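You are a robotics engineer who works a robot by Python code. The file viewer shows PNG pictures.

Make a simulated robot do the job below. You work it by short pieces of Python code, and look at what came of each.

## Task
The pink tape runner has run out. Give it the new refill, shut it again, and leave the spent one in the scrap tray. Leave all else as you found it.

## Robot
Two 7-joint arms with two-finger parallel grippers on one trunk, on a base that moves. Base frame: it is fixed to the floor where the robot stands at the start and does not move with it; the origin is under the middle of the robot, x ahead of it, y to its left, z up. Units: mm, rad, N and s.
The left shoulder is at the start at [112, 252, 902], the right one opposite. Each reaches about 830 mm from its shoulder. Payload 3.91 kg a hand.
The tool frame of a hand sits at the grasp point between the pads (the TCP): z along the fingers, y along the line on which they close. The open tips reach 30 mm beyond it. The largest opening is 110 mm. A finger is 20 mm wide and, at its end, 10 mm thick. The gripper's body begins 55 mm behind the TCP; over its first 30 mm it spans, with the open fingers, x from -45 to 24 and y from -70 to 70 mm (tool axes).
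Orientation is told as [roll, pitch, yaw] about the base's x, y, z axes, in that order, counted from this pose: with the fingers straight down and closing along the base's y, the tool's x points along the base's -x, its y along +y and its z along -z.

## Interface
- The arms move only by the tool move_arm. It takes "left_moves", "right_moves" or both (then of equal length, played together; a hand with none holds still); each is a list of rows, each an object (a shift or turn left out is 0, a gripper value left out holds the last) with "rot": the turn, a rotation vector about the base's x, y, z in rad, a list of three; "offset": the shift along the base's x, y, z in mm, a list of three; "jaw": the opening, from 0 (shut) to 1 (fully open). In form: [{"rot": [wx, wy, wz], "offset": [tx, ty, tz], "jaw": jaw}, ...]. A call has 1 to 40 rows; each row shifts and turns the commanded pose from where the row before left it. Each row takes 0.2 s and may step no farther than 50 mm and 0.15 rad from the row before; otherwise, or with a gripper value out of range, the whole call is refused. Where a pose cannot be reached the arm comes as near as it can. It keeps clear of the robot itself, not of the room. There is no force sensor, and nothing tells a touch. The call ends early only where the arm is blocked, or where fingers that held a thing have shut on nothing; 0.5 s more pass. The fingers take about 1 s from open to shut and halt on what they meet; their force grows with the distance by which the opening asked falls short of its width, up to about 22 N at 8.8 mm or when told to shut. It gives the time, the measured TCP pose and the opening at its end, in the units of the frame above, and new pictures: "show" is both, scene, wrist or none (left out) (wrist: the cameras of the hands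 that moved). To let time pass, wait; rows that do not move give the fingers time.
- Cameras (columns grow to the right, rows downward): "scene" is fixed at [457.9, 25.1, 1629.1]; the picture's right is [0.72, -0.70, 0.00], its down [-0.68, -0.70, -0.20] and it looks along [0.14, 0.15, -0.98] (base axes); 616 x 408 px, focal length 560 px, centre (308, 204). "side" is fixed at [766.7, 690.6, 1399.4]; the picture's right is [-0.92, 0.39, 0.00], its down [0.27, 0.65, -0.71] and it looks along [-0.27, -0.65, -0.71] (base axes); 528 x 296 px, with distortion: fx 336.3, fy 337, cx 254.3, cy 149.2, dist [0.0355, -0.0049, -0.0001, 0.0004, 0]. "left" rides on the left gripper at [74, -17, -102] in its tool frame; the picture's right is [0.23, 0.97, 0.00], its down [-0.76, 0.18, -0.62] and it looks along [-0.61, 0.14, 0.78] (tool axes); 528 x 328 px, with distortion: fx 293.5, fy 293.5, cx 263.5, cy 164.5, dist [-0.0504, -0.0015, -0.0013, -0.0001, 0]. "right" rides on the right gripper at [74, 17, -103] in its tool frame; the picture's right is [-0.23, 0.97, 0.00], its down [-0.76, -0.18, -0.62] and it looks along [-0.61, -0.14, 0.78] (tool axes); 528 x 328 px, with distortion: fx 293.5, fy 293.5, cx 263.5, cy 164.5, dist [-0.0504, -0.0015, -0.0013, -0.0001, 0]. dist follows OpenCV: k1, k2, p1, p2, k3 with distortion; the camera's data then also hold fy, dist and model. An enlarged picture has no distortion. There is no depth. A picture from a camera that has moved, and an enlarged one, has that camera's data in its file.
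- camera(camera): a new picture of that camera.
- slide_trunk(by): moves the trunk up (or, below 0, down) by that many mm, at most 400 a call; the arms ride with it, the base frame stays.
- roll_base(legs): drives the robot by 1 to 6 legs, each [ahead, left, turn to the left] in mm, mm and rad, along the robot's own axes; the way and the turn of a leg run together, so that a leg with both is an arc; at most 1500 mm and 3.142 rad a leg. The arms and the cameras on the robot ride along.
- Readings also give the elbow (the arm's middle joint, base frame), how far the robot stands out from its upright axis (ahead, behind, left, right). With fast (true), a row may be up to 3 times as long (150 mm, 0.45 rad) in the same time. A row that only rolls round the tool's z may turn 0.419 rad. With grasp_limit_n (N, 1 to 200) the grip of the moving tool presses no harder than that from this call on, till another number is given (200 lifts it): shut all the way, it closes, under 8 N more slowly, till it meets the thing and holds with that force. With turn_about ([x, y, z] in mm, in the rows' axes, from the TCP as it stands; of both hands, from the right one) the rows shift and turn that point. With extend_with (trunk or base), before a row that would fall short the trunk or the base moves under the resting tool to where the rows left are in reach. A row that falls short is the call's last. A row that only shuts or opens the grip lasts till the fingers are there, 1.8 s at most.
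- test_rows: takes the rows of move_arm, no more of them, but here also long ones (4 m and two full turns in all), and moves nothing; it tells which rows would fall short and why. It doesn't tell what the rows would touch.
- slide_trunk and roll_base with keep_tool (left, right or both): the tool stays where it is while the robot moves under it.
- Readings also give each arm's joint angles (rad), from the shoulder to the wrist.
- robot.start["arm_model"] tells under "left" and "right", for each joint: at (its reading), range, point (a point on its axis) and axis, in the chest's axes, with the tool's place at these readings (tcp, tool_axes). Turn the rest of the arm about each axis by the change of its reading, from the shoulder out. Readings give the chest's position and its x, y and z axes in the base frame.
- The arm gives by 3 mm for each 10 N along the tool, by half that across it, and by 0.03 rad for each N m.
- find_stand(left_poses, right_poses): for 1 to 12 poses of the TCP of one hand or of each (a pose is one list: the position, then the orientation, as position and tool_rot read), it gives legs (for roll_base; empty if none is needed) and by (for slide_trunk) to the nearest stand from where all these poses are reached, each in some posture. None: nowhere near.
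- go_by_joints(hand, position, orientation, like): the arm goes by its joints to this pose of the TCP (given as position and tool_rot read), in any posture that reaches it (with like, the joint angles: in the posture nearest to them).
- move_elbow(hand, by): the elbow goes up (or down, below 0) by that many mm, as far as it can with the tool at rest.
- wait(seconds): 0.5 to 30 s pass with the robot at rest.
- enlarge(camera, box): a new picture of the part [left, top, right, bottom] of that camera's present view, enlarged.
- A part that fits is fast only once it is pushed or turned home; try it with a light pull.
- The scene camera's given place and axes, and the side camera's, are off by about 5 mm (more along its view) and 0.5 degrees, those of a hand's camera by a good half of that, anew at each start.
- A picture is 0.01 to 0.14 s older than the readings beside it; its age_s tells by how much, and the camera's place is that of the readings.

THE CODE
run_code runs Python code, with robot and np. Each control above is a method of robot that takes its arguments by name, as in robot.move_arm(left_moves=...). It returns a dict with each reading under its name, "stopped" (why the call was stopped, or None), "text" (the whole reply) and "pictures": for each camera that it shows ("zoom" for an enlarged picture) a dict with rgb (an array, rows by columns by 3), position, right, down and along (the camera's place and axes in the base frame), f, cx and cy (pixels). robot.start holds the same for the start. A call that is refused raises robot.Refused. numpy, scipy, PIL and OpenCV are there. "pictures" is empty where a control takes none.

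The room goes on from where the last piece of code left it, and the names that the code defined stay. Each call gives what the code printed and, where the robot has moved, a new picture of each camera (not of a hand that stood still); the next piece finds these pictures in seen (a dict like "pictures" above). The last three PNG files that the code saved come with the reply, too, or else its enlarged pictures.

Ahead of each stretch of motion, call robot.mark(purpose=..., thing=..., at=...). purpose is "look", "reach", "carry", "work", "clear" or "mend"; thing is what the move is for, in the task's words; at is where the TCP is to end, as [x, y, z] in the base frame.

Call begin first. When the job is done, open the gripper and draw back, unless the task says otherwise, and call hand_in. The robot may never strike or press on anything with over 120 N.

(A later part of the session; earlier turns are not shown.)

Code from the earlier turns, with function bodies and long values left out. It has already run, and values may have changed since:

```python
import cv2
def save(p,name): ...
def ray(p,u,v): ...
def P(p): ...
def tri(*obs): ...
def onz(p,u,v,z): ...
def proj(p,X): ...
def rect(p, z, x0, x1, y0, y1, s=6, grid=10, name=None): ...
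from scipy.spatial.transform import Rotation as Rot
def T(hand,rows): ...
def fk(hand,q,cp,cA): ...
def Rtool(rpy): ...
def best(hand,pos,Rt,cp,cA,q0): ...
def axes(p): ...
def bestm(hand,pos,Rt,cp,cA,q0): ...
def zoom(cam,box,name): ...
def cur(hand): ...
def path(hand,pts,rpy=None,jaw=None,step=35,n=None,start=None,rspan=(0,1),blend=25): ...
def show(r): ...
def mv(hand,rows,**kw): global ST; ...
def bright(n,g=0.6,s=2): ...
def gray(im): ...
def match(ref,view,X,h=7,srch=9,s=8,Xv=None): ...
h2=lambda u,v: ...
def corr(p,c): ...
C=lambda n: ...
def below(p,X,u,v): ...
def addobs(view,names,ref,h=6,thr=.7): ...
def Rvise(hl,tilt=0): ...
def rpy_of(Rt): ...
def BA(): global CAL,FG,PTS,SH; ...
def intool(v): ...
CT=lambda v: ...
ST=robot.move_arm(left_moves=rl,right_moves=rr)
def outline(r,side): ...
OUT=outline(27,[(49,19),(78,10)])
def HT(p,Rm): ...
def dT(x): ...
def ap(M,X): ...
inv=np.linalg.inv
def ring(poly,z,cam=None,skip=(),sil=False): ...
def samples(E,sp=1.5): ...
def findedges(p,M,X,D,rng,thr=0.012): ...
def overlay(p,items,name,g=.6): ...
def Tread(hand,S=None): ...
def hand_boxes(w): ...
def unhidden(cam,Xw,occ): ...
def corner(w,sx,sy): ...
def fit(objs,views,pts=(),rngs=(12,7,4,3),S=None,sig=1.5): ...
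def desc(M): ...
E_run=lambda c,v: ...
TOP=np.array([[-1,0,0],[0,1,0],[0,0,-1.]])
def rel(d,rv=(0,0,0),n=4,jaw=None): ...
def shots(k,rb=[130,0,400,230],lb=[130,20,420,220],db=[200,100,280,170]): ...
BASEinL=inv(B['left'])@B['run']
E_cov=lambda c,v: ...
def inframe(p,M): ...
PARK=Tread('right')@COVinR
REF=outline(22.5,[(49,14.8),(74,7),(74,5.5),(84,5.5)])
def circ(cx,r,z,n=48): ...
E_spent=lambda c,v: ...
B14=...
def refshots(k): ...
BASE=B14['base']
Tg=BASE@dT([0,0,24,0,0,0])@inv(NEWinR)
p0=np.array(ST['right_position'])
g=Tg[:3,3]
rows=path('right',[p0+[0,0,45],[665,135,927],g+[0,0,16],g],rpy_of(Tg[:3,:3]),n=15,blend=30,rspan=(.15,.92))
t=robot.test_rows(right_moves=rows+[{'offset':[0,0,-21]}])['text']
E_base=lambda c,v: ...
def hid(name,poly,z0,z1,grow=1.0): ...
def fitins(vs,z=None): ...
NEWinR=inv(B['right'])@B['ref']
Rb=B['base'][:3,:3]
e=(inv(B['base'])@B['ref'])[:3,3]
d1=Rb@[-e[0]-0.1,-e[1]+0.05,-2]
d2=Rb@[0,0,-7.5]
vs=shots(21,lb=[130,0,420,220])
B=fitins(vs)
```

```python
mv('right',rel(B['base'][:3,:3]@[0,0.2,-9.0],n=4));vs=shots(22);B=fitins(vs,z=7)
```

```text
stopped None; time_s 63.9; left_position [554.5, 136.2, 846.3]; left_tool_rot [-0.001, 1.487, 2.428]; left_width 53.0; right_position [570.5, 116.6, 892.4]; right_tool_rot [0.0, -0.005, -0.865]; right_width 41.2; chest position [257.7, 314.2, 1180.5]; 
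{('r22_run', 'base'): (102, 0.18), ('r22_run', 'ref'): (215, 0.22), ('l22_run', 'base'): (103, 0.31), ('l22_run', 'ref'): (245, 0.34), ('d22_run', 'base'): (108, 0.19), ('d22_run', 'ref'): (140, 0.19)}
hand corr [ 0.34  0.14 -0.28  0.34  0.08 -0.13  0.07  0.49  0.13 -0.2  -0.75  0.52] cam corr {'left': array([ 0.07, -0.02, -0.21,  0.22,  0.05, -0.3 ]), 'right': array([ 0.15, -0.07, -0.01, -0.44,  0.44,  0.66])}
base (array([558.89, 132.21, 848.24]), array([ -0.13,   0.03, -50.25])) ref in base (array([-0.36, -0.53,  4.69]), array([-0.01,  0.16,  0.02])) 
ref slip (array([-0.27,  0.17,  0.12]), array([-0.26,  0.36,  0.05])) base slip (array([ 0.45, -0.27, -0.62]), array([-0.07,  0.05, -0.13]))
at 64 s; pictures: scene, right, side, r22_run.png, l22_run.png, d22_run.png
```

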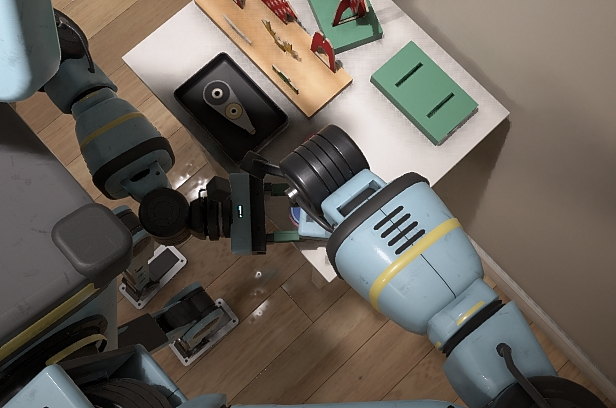

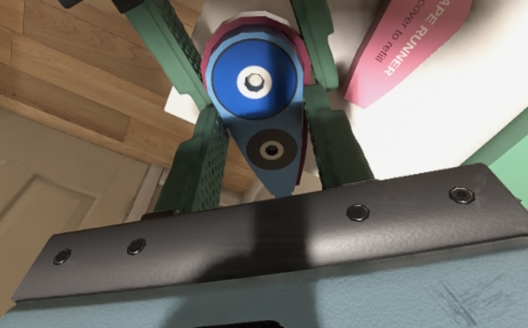

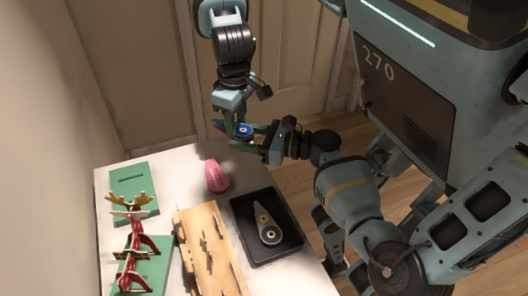

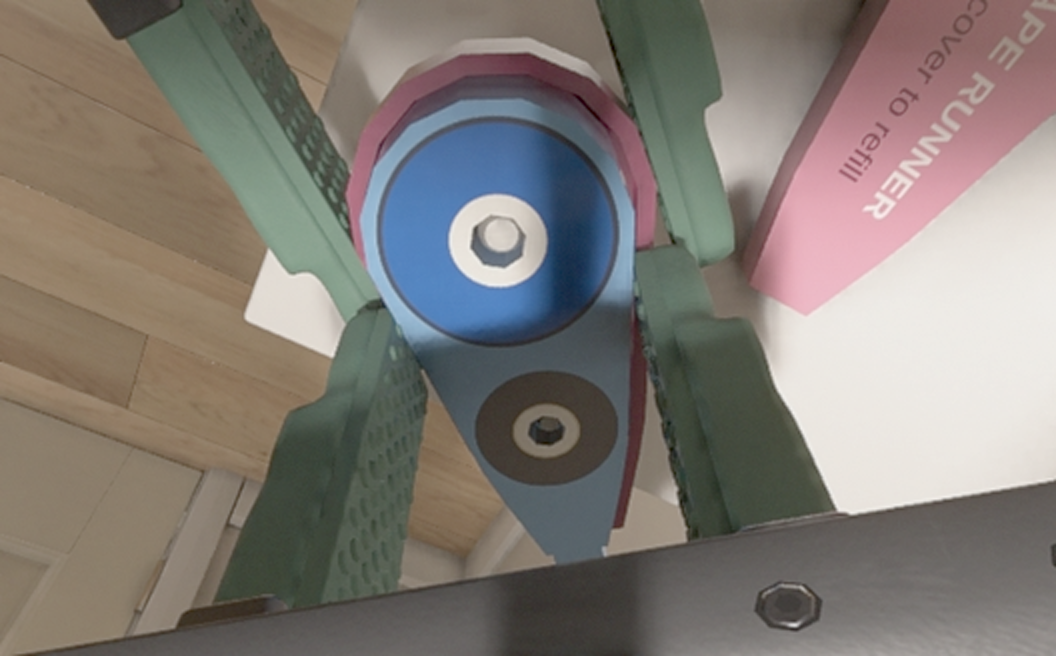

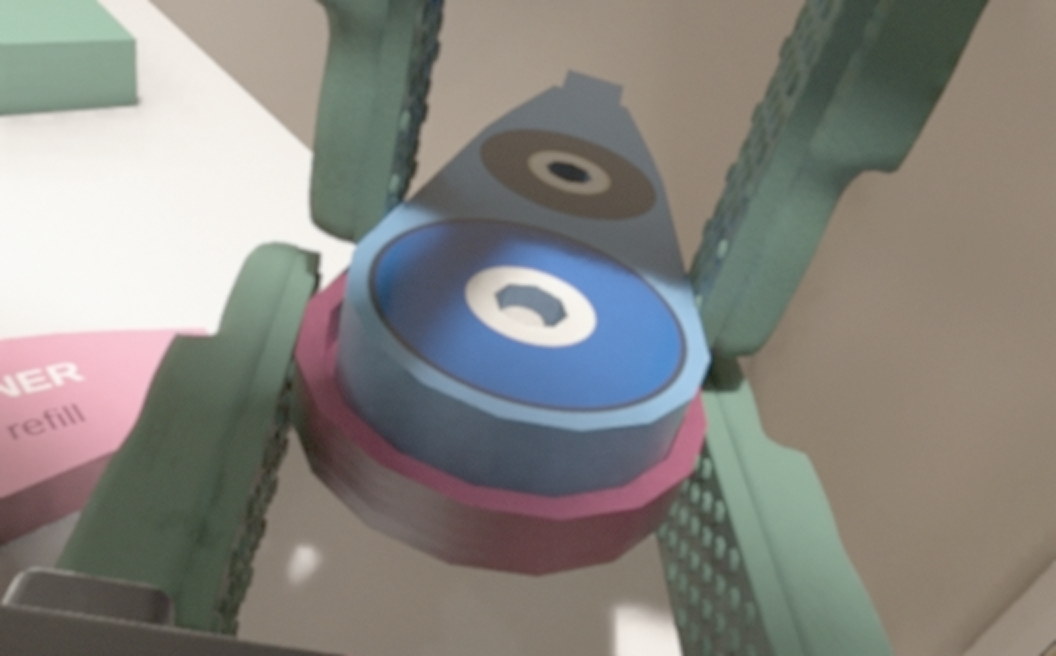

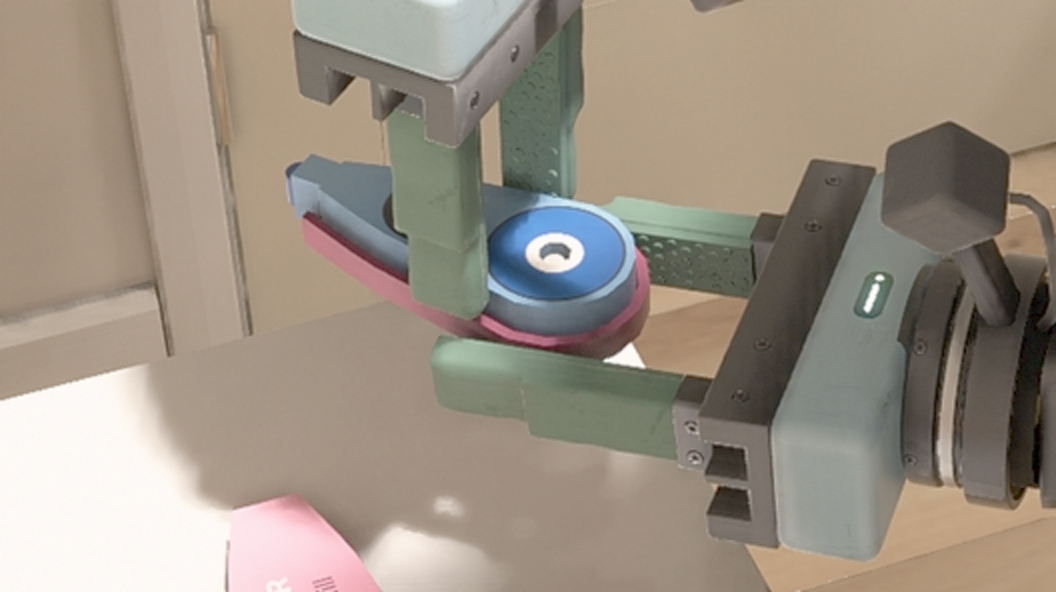

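```python
mv('right',rel(B['base'][:3,:3]@[0.2,0.5,-1.1],n=1))
robot.mark(purpose='clear',thing='new refill',at=[571,117,920])
mv('right',[{'jaw':0.62}])
vs=shots(23);B23=fitins(vs,z=7)
zoom('side',[180,135,260,200],'d23_cov');zoom('left',[60,55,200,170],'l23_cov');zoom('right',[330,0,460,120],'r23_cov')
Bc=fit({'cov':(PARK,E_cov,[2,2,1.5,6,6,25])},['d23_cov','l23_cov','r23_cov'],rngs=(12,7,3));COV=Bc['cov'];print(desc(COV))
for v in vs:bright(v,.55)
```

```text
stopped None; time_s 64.4; left_position [555.2, 137.0, 846.5]; left_tool_rot [-0.009, 1.483, 2.422]; left_width 53.0; right_position [570.8, 117.7, 892.2]; right_tool_rot [0.0, -0.005, -0.865]; right_width 41.2; chest position [257.7, 314.2, 1180.5]; 
stopped None; time_s 65.2; left_position [553.3, 136.4, 846.7]; left_tool_rot [0.0, 1.485, 2.429]; left_width 53.0; right_position [570.8, 117.7, 892.2]; right_tool_rot [0.0, -0.005, -0.865]; right_width 68.2; chest position [257.7, 314.2, 1180.5]; 
{('r23_run', 'base'): (128, 0.19), ('r23_run', 'ref'): (227, 0.21), ('l23_run', 'base'): (103, 0.32), ('l23_run', 'ref'): (257, 0.31), ('d23_run', 'base'): (106, 0.18), ('d23_run', 'ref'): (169, 0.38)}
hand corr [ 0.39 -0.42  0.01  0.19  0.31 -0.38  0.07 -0.12  0.5  -0.11 -0.5   0.41] cam corr {'left': array([-0.1 , -0.12, -0.15,  0.74, -0.18, -0.37]), 'right': array([-0.04, -0.11,  0.18, -0.12, -0.23,  0.45])}
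base (array([558.52, 132.71, 848.78]), array([ -0.19,   0.02, -50.28])) ref in base (array([-0.36, -0.48,  4.16]), array([-0.03,  0.1 ,  0.03])) 
ref slip (array([-0.25, -0.07,  0.68]), array([-0.33,  0.27,  0.02])) base slip (array([ 0.54, -0.04, -0.5 ]), array([-0.09, -0.06, -0.16]))
{('d23_cov', 'cov'): (224, 0.19), ('l23_cov', 'cov'): (67, 0.1), ('r23_cov', 'cov'): (133, 0.2)}
hand corr [ 0.26 -0.37  0.21  0.1   0.15  0.1   0.03  0.08  0.28 -0.11 -0.15  0.01] cam corr {'left': array([-0.1 , -0.13, -0.03,  0.56, -0.42,  0.03]), 'right': array([ 0.02, -0.07,  0.1 ,  0.09,  0.18,  0.1 ])}
(array([649.17, 200.38, 770.86]), array([  0.02,   0.02, -91.31]))
at 65 s; pictures: scene, right, side, r23_run.png, l23_run.png, d23_run.png
```

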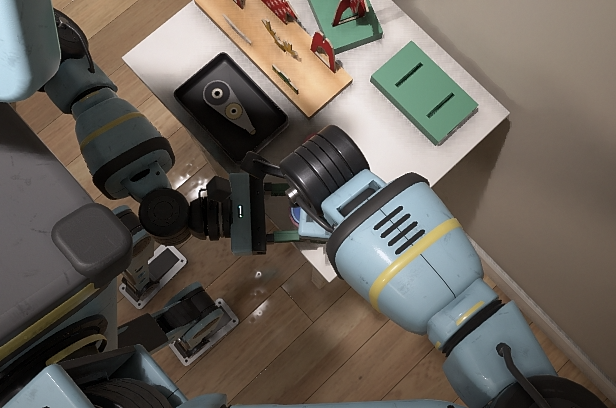

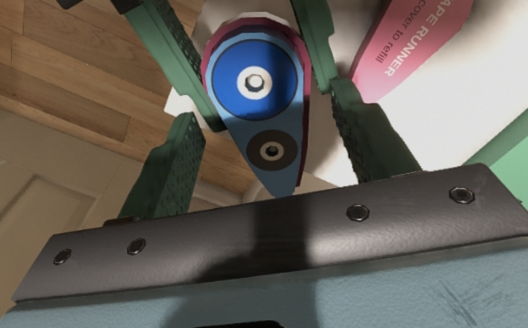

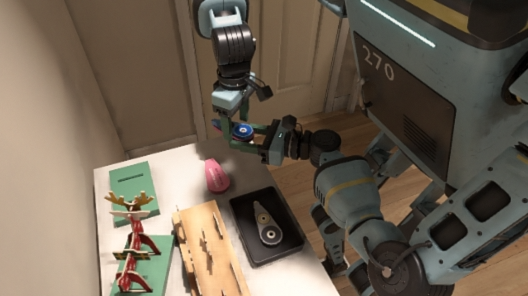

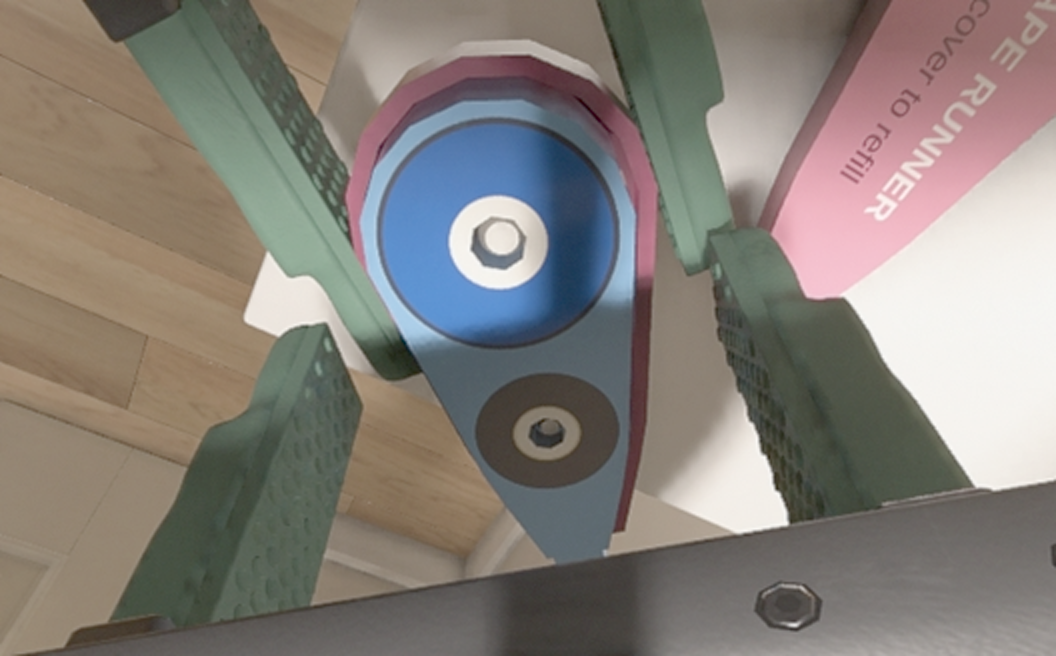

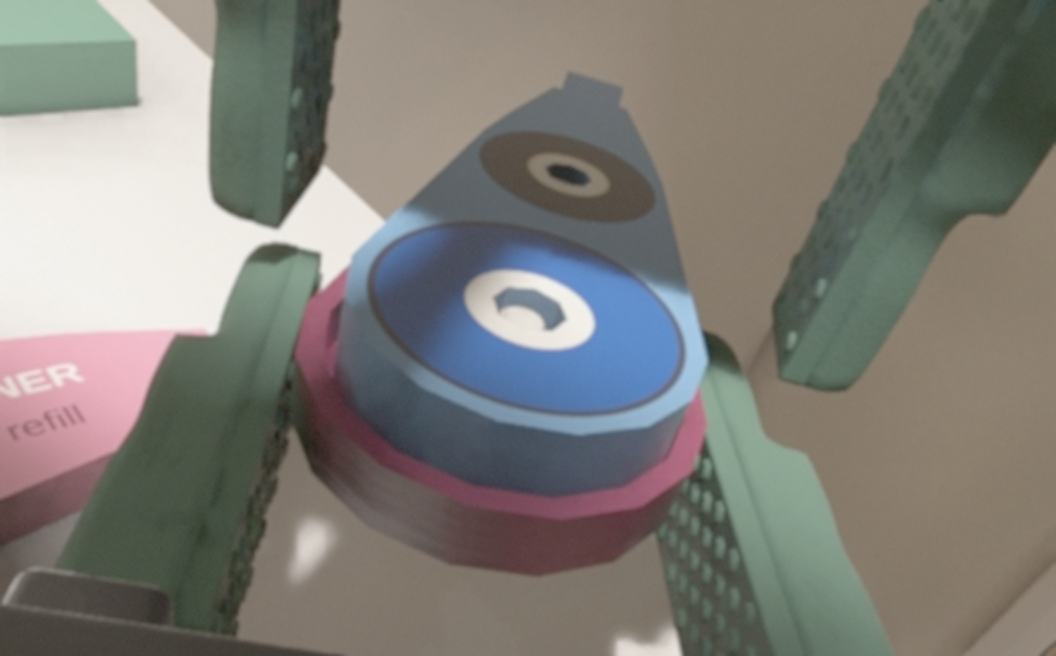

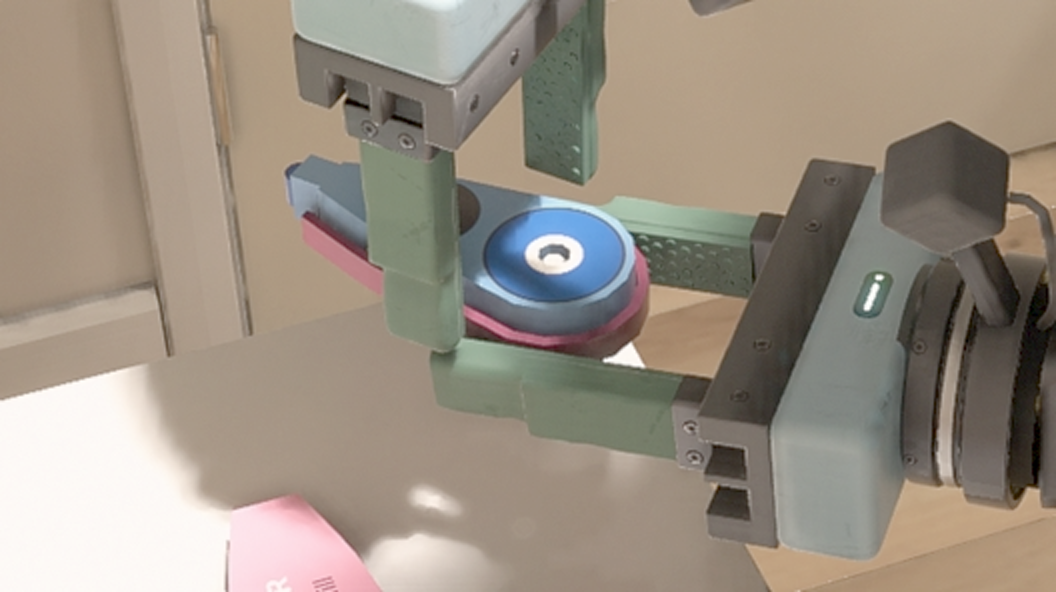

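```python
GC=ap(COV,[3,0,42.3]);HC=np.radians(desc(COV)[1][2])
robot.mark(purpose='reach',thing='cover of the pink tape runner',at=[float(v) for v in GC])
p0=np.array(ST['right_position'])
rows=path('right',[p0+[0,0,26],[GC[0],GC[1],912],GC+[0,0,19]],[0,0,HC],n=12,blend=22,rspan=(.1,.8))
mv('right',rows)
def covshots(k):
    zoom('right',[130,0,400,230],f'r{k}_cov');zoom('left',[60,55,200,170],f'l{k}_cov');zoom('side',[180,135,260,200],f'd{k}_cov')
    vs=[f'r{k}_cov',f'l{k}_cov',f'd{k}_cov']
    for v in vs:bright(v)
    return vs
vs=covshots(24)
B=fit({'cov':(COV,E_cov,[1,1,1,4,4,15])},vs,rngs=(10,5,3));print(desc(B['cov']),'right in cov',desc(inv(B['cov'])@B['right']@HT([0,0,0],TOP)))
zoom('scene',[255,175,375,255],'s24_base');bright('s24_base',.6)
```

```text
stopped None; time_s 67.9; left_position [553.0, 136.1, 846.6]; left_tool_rot [-0.002, 1.485, 2.428]; left_width 53.0; right_position [648.7, 195.5, 831.0]; right_tool_rot [0.002, 0.004, -1.593]; right_width 68.2; chest position [255.9, 313.1, 1181.7]; 
{('r24_cov', 'cov'): (176, 0.16), ('l24_cov', 'cov'): (43, 0.04), ('d24_cov', 'cov'): (189, 0.2)}
hand corr [ 0.32 -0.34  0.18 -0.05  0.1   0.4   0.2   0.    0.47 -0.02  0.01 -0.11] cam corr {'left': array([-0.08, -0.14, -0.05,  0.51, -0.45,  0.35]), 'right': array([-0.01, -0.15,  0.12,  0.47,  0.03, -0.08])}
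(array([649.11, 200.25, 770.88]), array([  0.01,   0.06, -91.22])) right in cov (array([ 4.49, -0.3 , 59.66]), array([ 0.11,  0.17, -0.05]))
at 68 s; pictures: scene, right, side, l24_cov.png, d24_cov.png, s24_base.png
```

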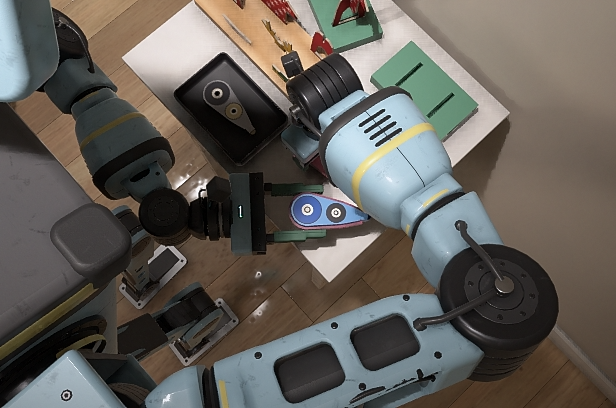

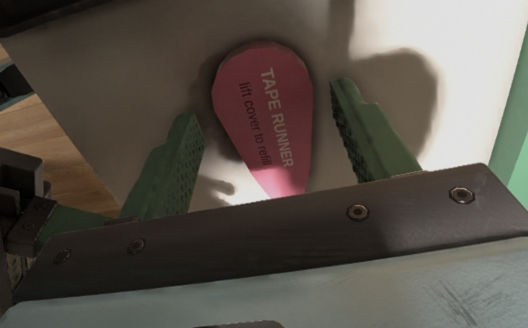

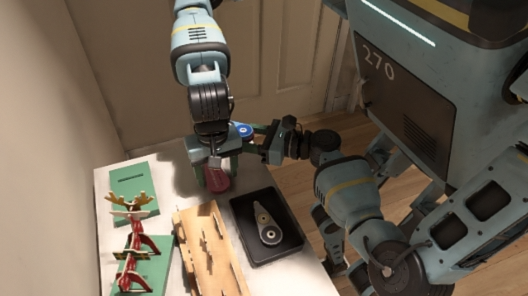

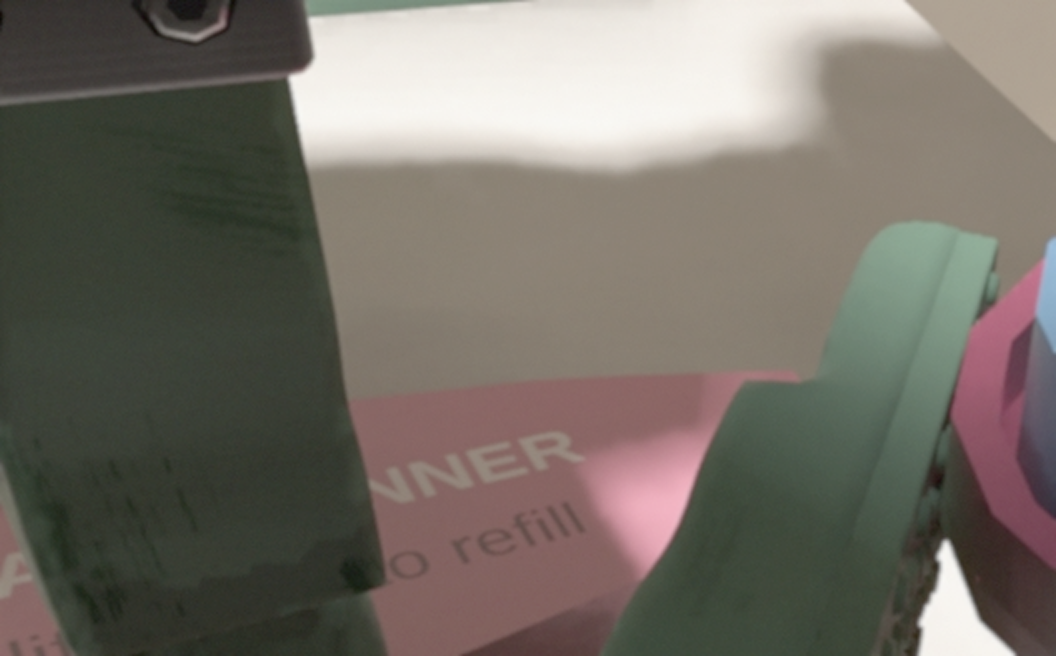

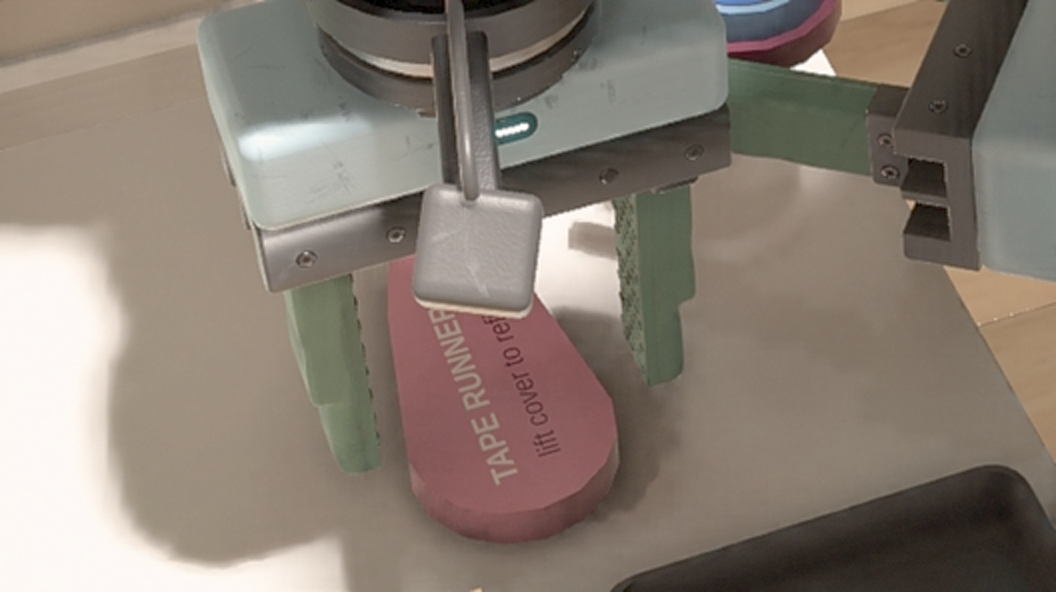

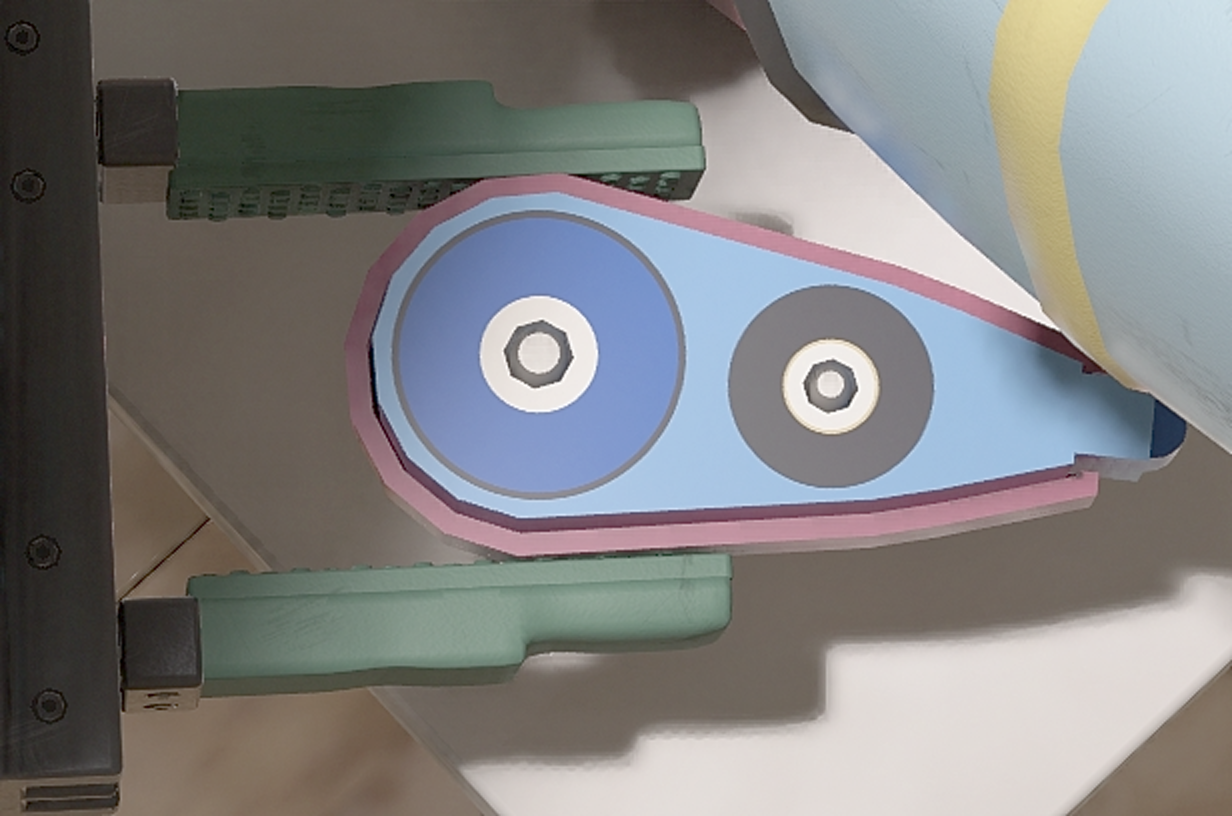

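```python
d=ap(B['cov'],[4,0,42.8])-B['right'][:3,3];print(d)
mv('right',rel(d,n=4)+[{},{'jaw':0}],grasp_limit_n=200)
vs=covshots(25)
B=fit({'cov':(B['cov'],E_cov,[1,1,1,6,6,25])},vs,rngs=(10,5,3));e=desc(inv(B['cov'])@B['right']@HT([0,0,0],TOP));print(desc(B['cov']),'right in cov',e)
COVinR=inv(B['right'])@B['cov'];REFinL=inv(B23['left'])@B23['ref']
def fitcov(vs,closed=False):
    objs={'base':(Tread('left')@BASEinL,(lambda c,v:ring(OUT,0,c)+([] if closed else ring(OUT,10,c,skip=(10,)))),[.4,.4,.4,8,8,8],hid('cov',OUT,12,22,0)),'cov':(Tread('right')@COVinR,E_cov,[.6,.6,.6,15,15,15])}
    B=fit(objs,vs,rngs=(6,4,3))
    print('base',desc(B['base']),'cov in base',desc(inv(B['base'])@B['cov']),'\ncov in base(9)',desc(inv(B['left']@BASEinL)@B['cov']),'\ncov slip',desc(inv(COVinR)@inv(B['right'])@B['cov']),'base slip',desc(inv(BASEinL)@inv(B['left'])@B['base']));return B
if 51<ST['right_width']<55 and 41<e[0][2]<45:
    Tg=B23['base']@dT([0,0,16,0,0,0])@inv(COVinR);g=Tg[:3,3]
    robot.mark(purpose='carry',thing='cover of the pink tape runner',at=[float(v) for v in g-[0,0,16]])
    p0=np.array(ST['right_position'])
    rows=path('right',[[p0[0],p0[1],921],g+[0,0,16],g],rpy_of(Tg[:3,:3]),n=13,blend=22,rspan=(.35,.92))
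    mv('right',rows);vs=shots(26,lb=[130,0,420,220]);B=fitcov(vs)
```

```text
[  0.31   0.5  -16.86]
stopped None; time_s 70.0; left_position [553.0, 136.1, 846.6]; left_tool_rot [0.0, 1.485, 2.432]; left_width 53.0; right_position [650.1, 195.7, 814.1]; right_tool_rot [0.0, 0.004, -1.593]; right_width 53.1; chest position [255.8, 313.1, 1182.1]; 
{('r25_cov', 'cov'): (149, 0.18), ('l25_cov', 'cov'): (45, 0.17), ('d25_cov', 'cov'): (122, 0.28)}
hand corr [ 0.2  -0.31  0.1  -0.1  -0.05  0.43  0.41 -0.39  0.22  0.13 -0.35 -0.  ] cam corr {'left': array([-0.08, -0.09, -0.04,  0.2 , -0.46,  0.39]), 'right': array([-0.16, -0.13, -0.01,  0.04, -0.53, -0.06])}
(array([649.51, 199.8 , 770.53]), array([ -0.02,   0.22, -91.38])) right in cov (array([ 3.5 ,  0.28, 43.36]), array([ 0.01, -0.01,  0.11]))
stopped None; time_s 73.0; left_position [553.0, 136.1, 846.6]; left_tool_rot [-0.001, 1.485, 2.429]; left_width 53.0; right_position [560.5, 131.5, 908.5]; right_tool_rot [-0.008, -0.007, -0.875]; right_width 53.1; chest position [255.9, 313.4, 1183.1]; 
{('r26_run', 'base'): (66, 0.18), ('r26_run', 'cov'): (149, 0.18), ('l26_run', 'base'): (84, 0.36), ('l26_run', 'cov'): (209, 0.2), ('d26_run', 'base'): (117, 0.21), ('d26_run', 'cov'): (165, 0.21)}
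hand corr [ 0.29 -0.39  0.04 -0.09 -0.38 -0.08  0.21 -0.42  0.22  0.11 -0.57 -0.08] cam corr {'left': array([-0.1 , -0.1 , -0.1 , -0.06, -0.27, -0.07]), 'right': array([-0.15, -0.07,  0.05, -0.36, -0.41, -0.07])}
base (array([558.03, 132.64, 848.86]), array([ -0.1 ,  -0.02, -49.98])) cov in base (array([-0.81,  0.17, 15.94]), array([-0.15, -0.33, -0.41])) 
cov in base(9) (array([-0.63,  0.15, 15.73]), array([-0.17, -0.47, -0.3 ])) 
cov slip (array([ 0.12,  0.09, -0.1 ]), array([ 0.22,  0.07, -0.14])) base slip (array([ 0.22, -0.02, -0.21]), array([-0.02, -0.14,  0.11]))
at 73 s; pictures: scene, right, side, r26_run.png, l26_run.png, d26_run.png
```

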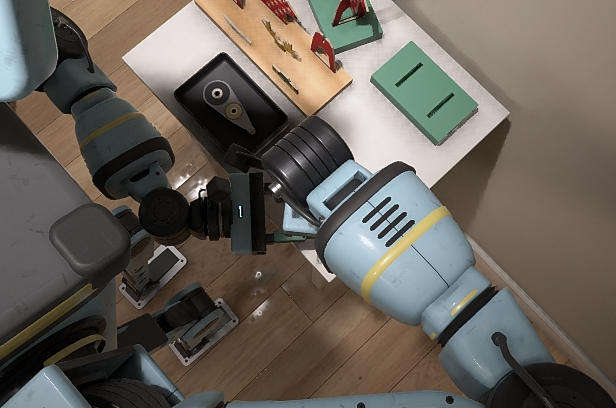

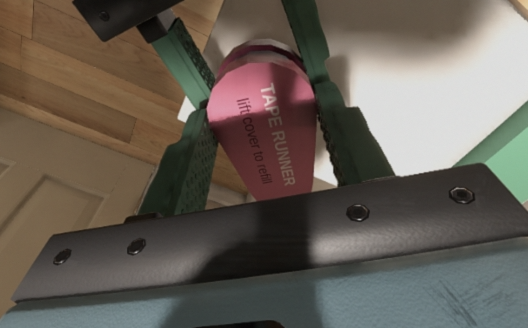

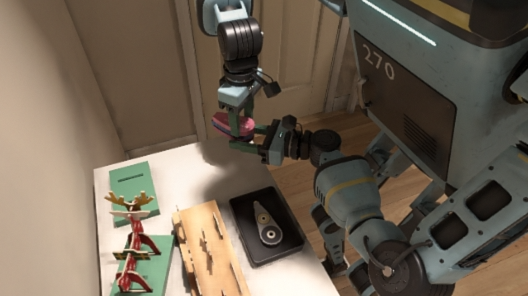

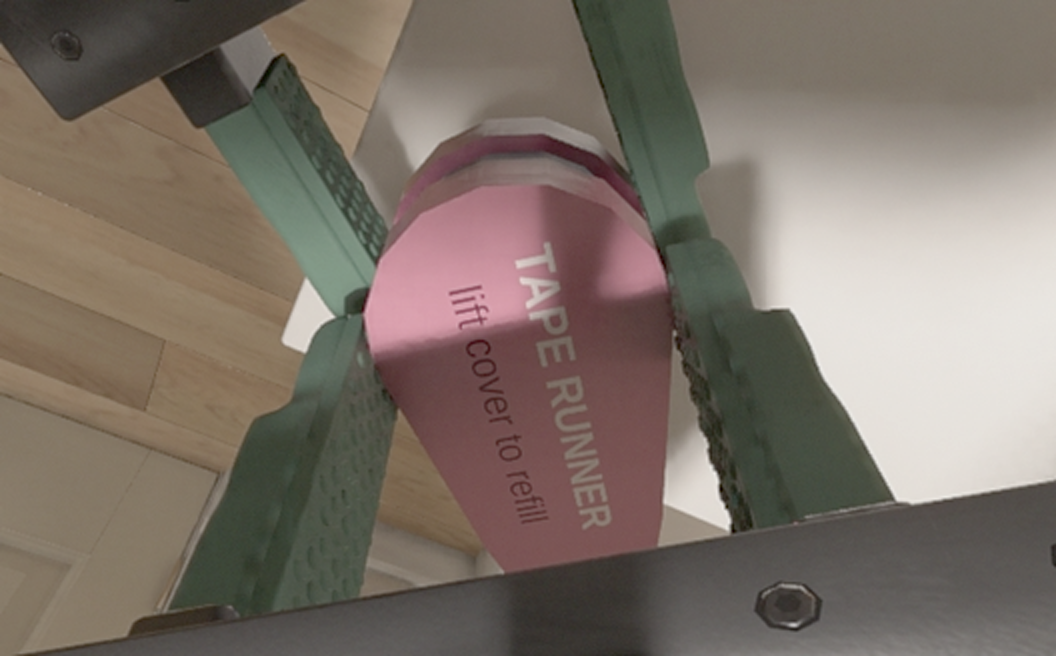

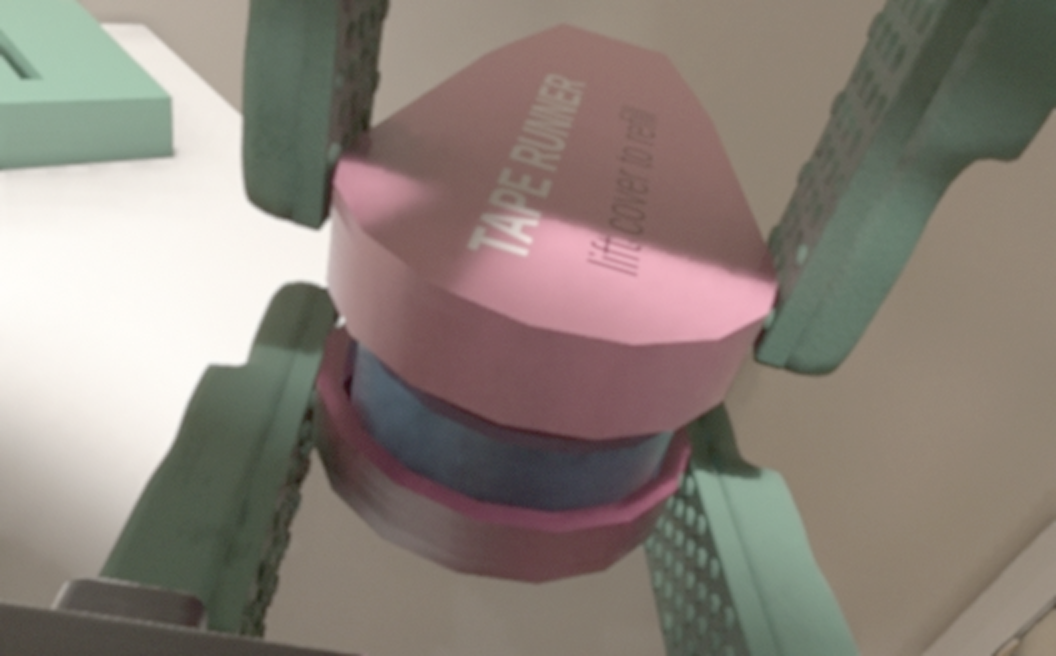

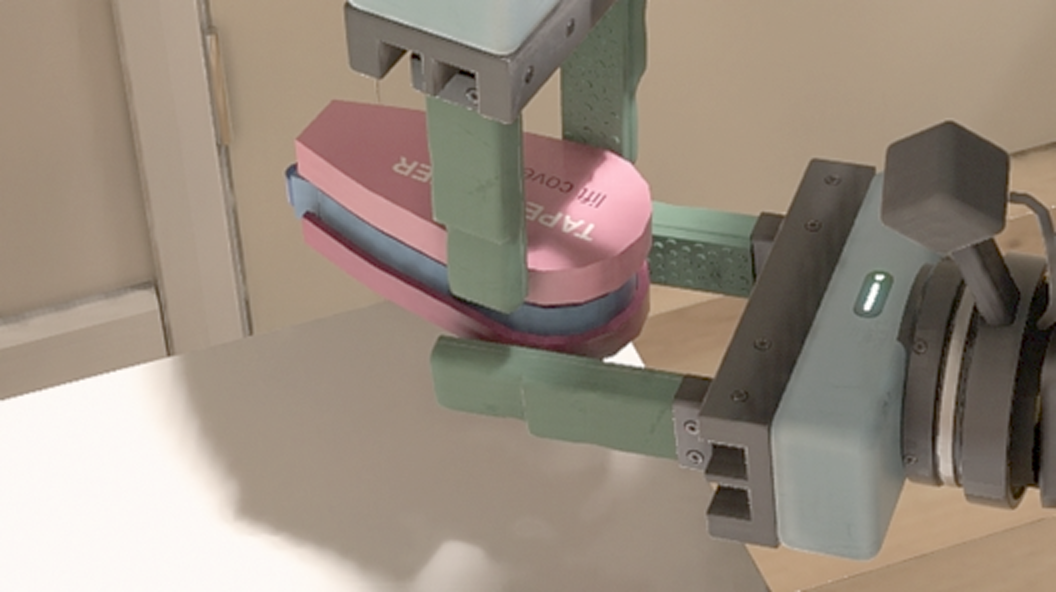

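```python
COVinR=inv(B['right'])@B['cov']
def delta(B,z,y=-0.15):
    Tg=B['left']@BASEinL@dT([0,y,z,0,0,0])@inv(COVinR)
    return Tg[:3,3]-B['right'][:3,3],Rot.from_matrix(Tg[:3,:3]@B['right'][:3,:3].T).as_rotvec()
d,rv=delta(B,13);print(d,rv*1000)
mv('right',rel(d,rv,n=1)+rel([0,0,-8.5],n=3));vs=shots(27);B=fitcov(vs)
```

```text
[ 0.31 -1.02 -2.75] [8.23 2.96 5.31]
stopped None; time_s 74.2; left_position [553.1, 136.1, 846.8]; left_tool_rot [0.001, 1.485, 2.43]; left_width 53.0; right_position [561.2, 130.4, 897.7]; right_tool_rot [0.003, 0.003, -0.87]; right_width 53.1; chest position [256.8, 313.0, 1182.3]; 
{('r27_run', 'base'): (68, 0.2), ('r27_run', 'cov'): (149, 0.19), ('l27_run', 'base'): (84, 0.24), ('l27_run', 'cov'): (209, 0.35), ('d27_run', 'base'): (111, 0.17), ('d27_run', 'cov'): (167, 0.42)}
hand corr [ 0.22 -0.3   0.06 -0.11 -0.41  0.07  0.1  -0.23  0.25  0.13 -0.47 -0.27] cam corr {'left': array([-0.08, -0.09, -0.06, -0.15, -0.28,  0.06]), 'right': array([-0.08, -0.06,  0.09, -0.3 , -0.11, -0.24])}
base (array([558.01, 132.63, 849.11]), array([  0.07,   0.03, -50.07])) cov in base (array([0.28, 0.71, 4.88]), array([ 0.05, -0.12,  0.1 ])) 
cov in base(9) (array([0.39, 0.68, 4.79]), array([ 0.2 , -0.21,  0.17])) 
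cov slip (array([ 0.13,  0.01, -0.  ]), array([-0.26, -0.32,  0.12])) base slip (array([ 0.12, -0.02, -0.09]), array([ 0.15, -0.09,  0.07]))
at 74 s; pictures: scene, right, side, r27_run.png, l27_run.png, d27_run.png
```

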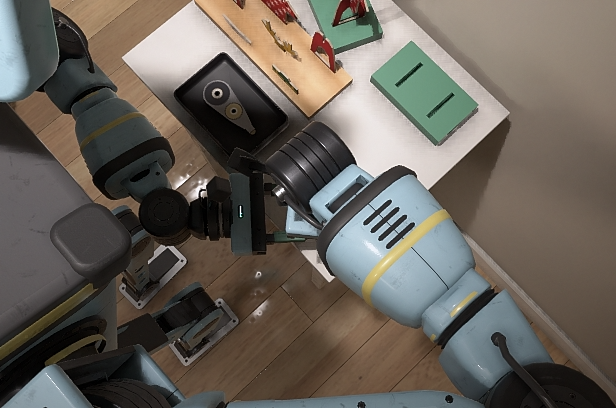

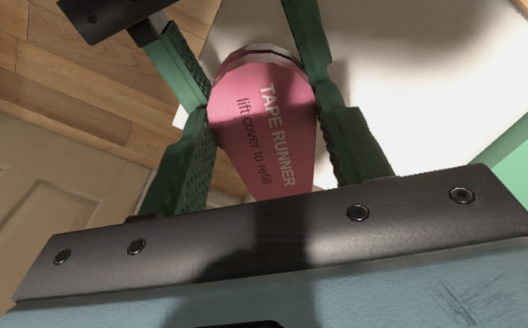

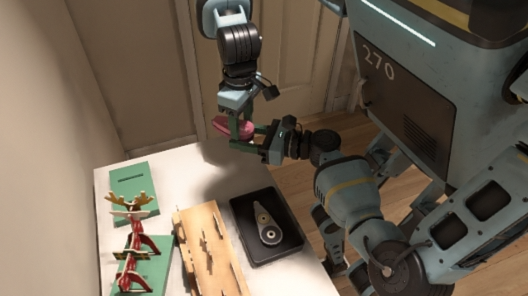

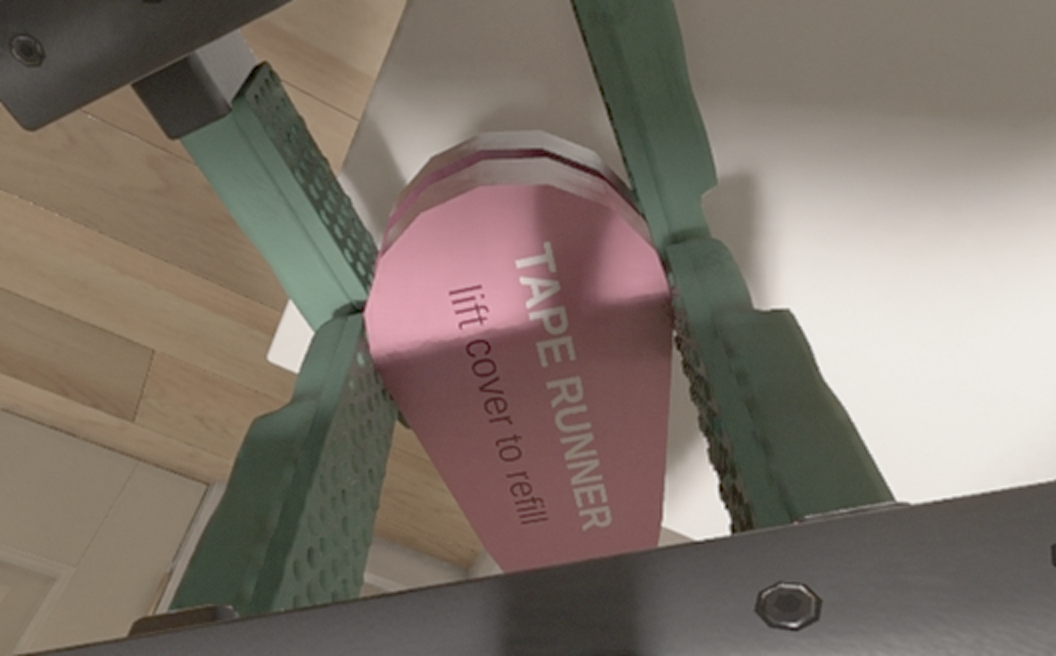

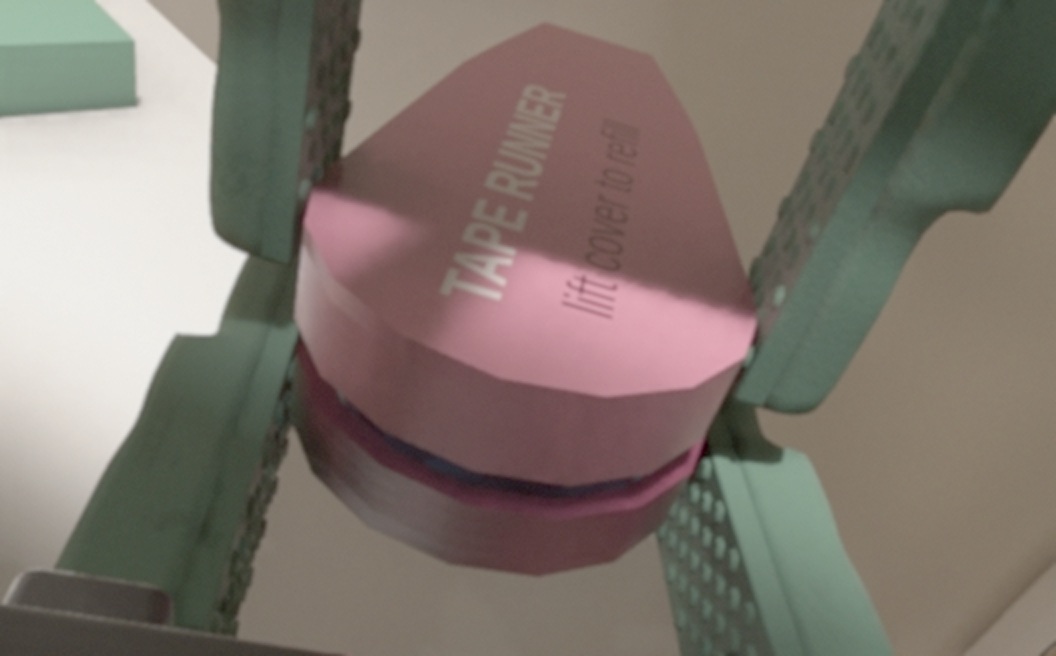

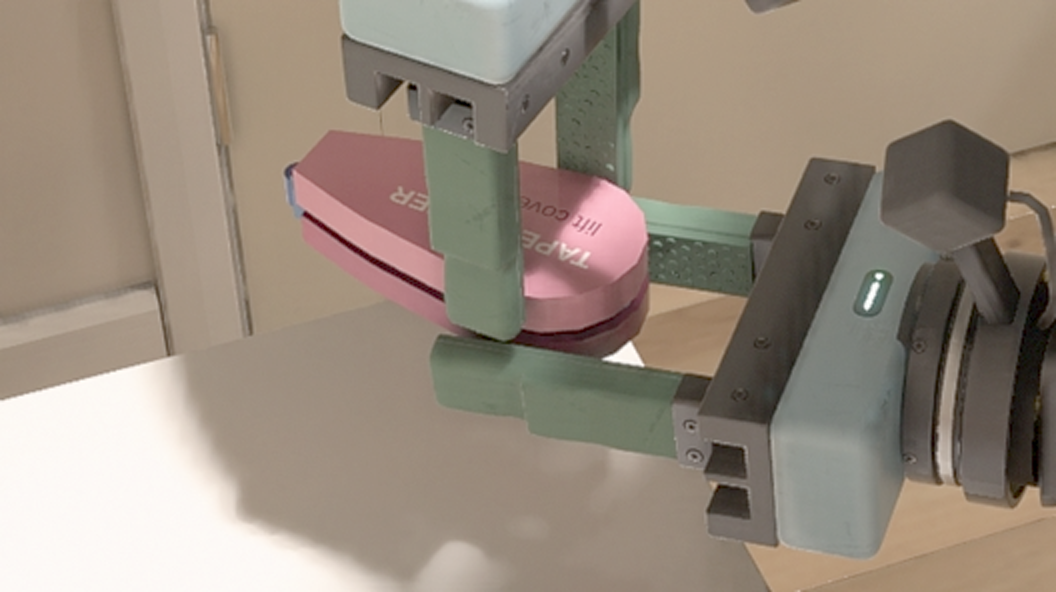

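```python
COVinR=inv(B['right'])@B['cov']
robot.mark(purpose='work',thing='cover of the pink tape runner',at=[560.5,130.2,889])
d,rv=delta(B,2.5,y=0);print(d,rv*1000)
mv('right',rel(d,rv*0.6,n=1)+rel([0,0,-7],n=4));vs=shots(28);B=fitcov(vs,closed=True)
```

```text
[-0.56 -0.16 -2.3 ] [ 0.6   5.05 -2.9 ]
stopped None; time_s 75.4; left_position [553.9, 137.6, 843.3]; left_tool_rot [-0.032, 1.481, 2.403]; left_width 53.0; right_position [561.2, 129.2, 889.3]; right_tool_rot [0.001, 0.003, -0.868]; right_width 53.1; chest position [256.8, 313.0, 1182.3]; 
{('r28_run', 'base'): (35, 0.17), ('r28_run', 'cov'): (143, 0.19), ('l28_run', 'base'): (42, 0.1), ('l28_run', 'cov'): (209, 0.2), ('d28_run', 'base'): (50, 0.1), ('d28_run', 'cov'): (169, 0.38)}
hand corr [ 0.35  0.28  0.32 -0.6   0.23  0.03  0.79  0.32  0.2  -0.09 -0.12 -0.42] cam corr {'left': array([ 0.11, -0.14,  0.04,  0.51,  0.83,  0.42]), 'right': array([ 0.04, -0.25, -0.19,  0.74,  0.49, -0.25])}
base (array([558.74, 133.21, 845.7 ]), array([  0.13,   0.34, -49.88])) cov in base (array([ 0.03, -0.26,  0.03]), array([-0.07, -0.2 ,  0.22])) 
cov in base(9) (array([ 0.44, -0.43, -0.05]), array([ 0.01, -0.19,  0.17])) 
cov slip (array([-0.45,  0.28,  0.08]), array([0.04, 0.22, 0.19])) base slip (array([ 0.42, -0.17, -0.08]), array([ 0.08,  0.01, -0.04]))
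at 75 s; pictures: scene, right, side, r28_run.png, l28_run.png, d28_run.png
```

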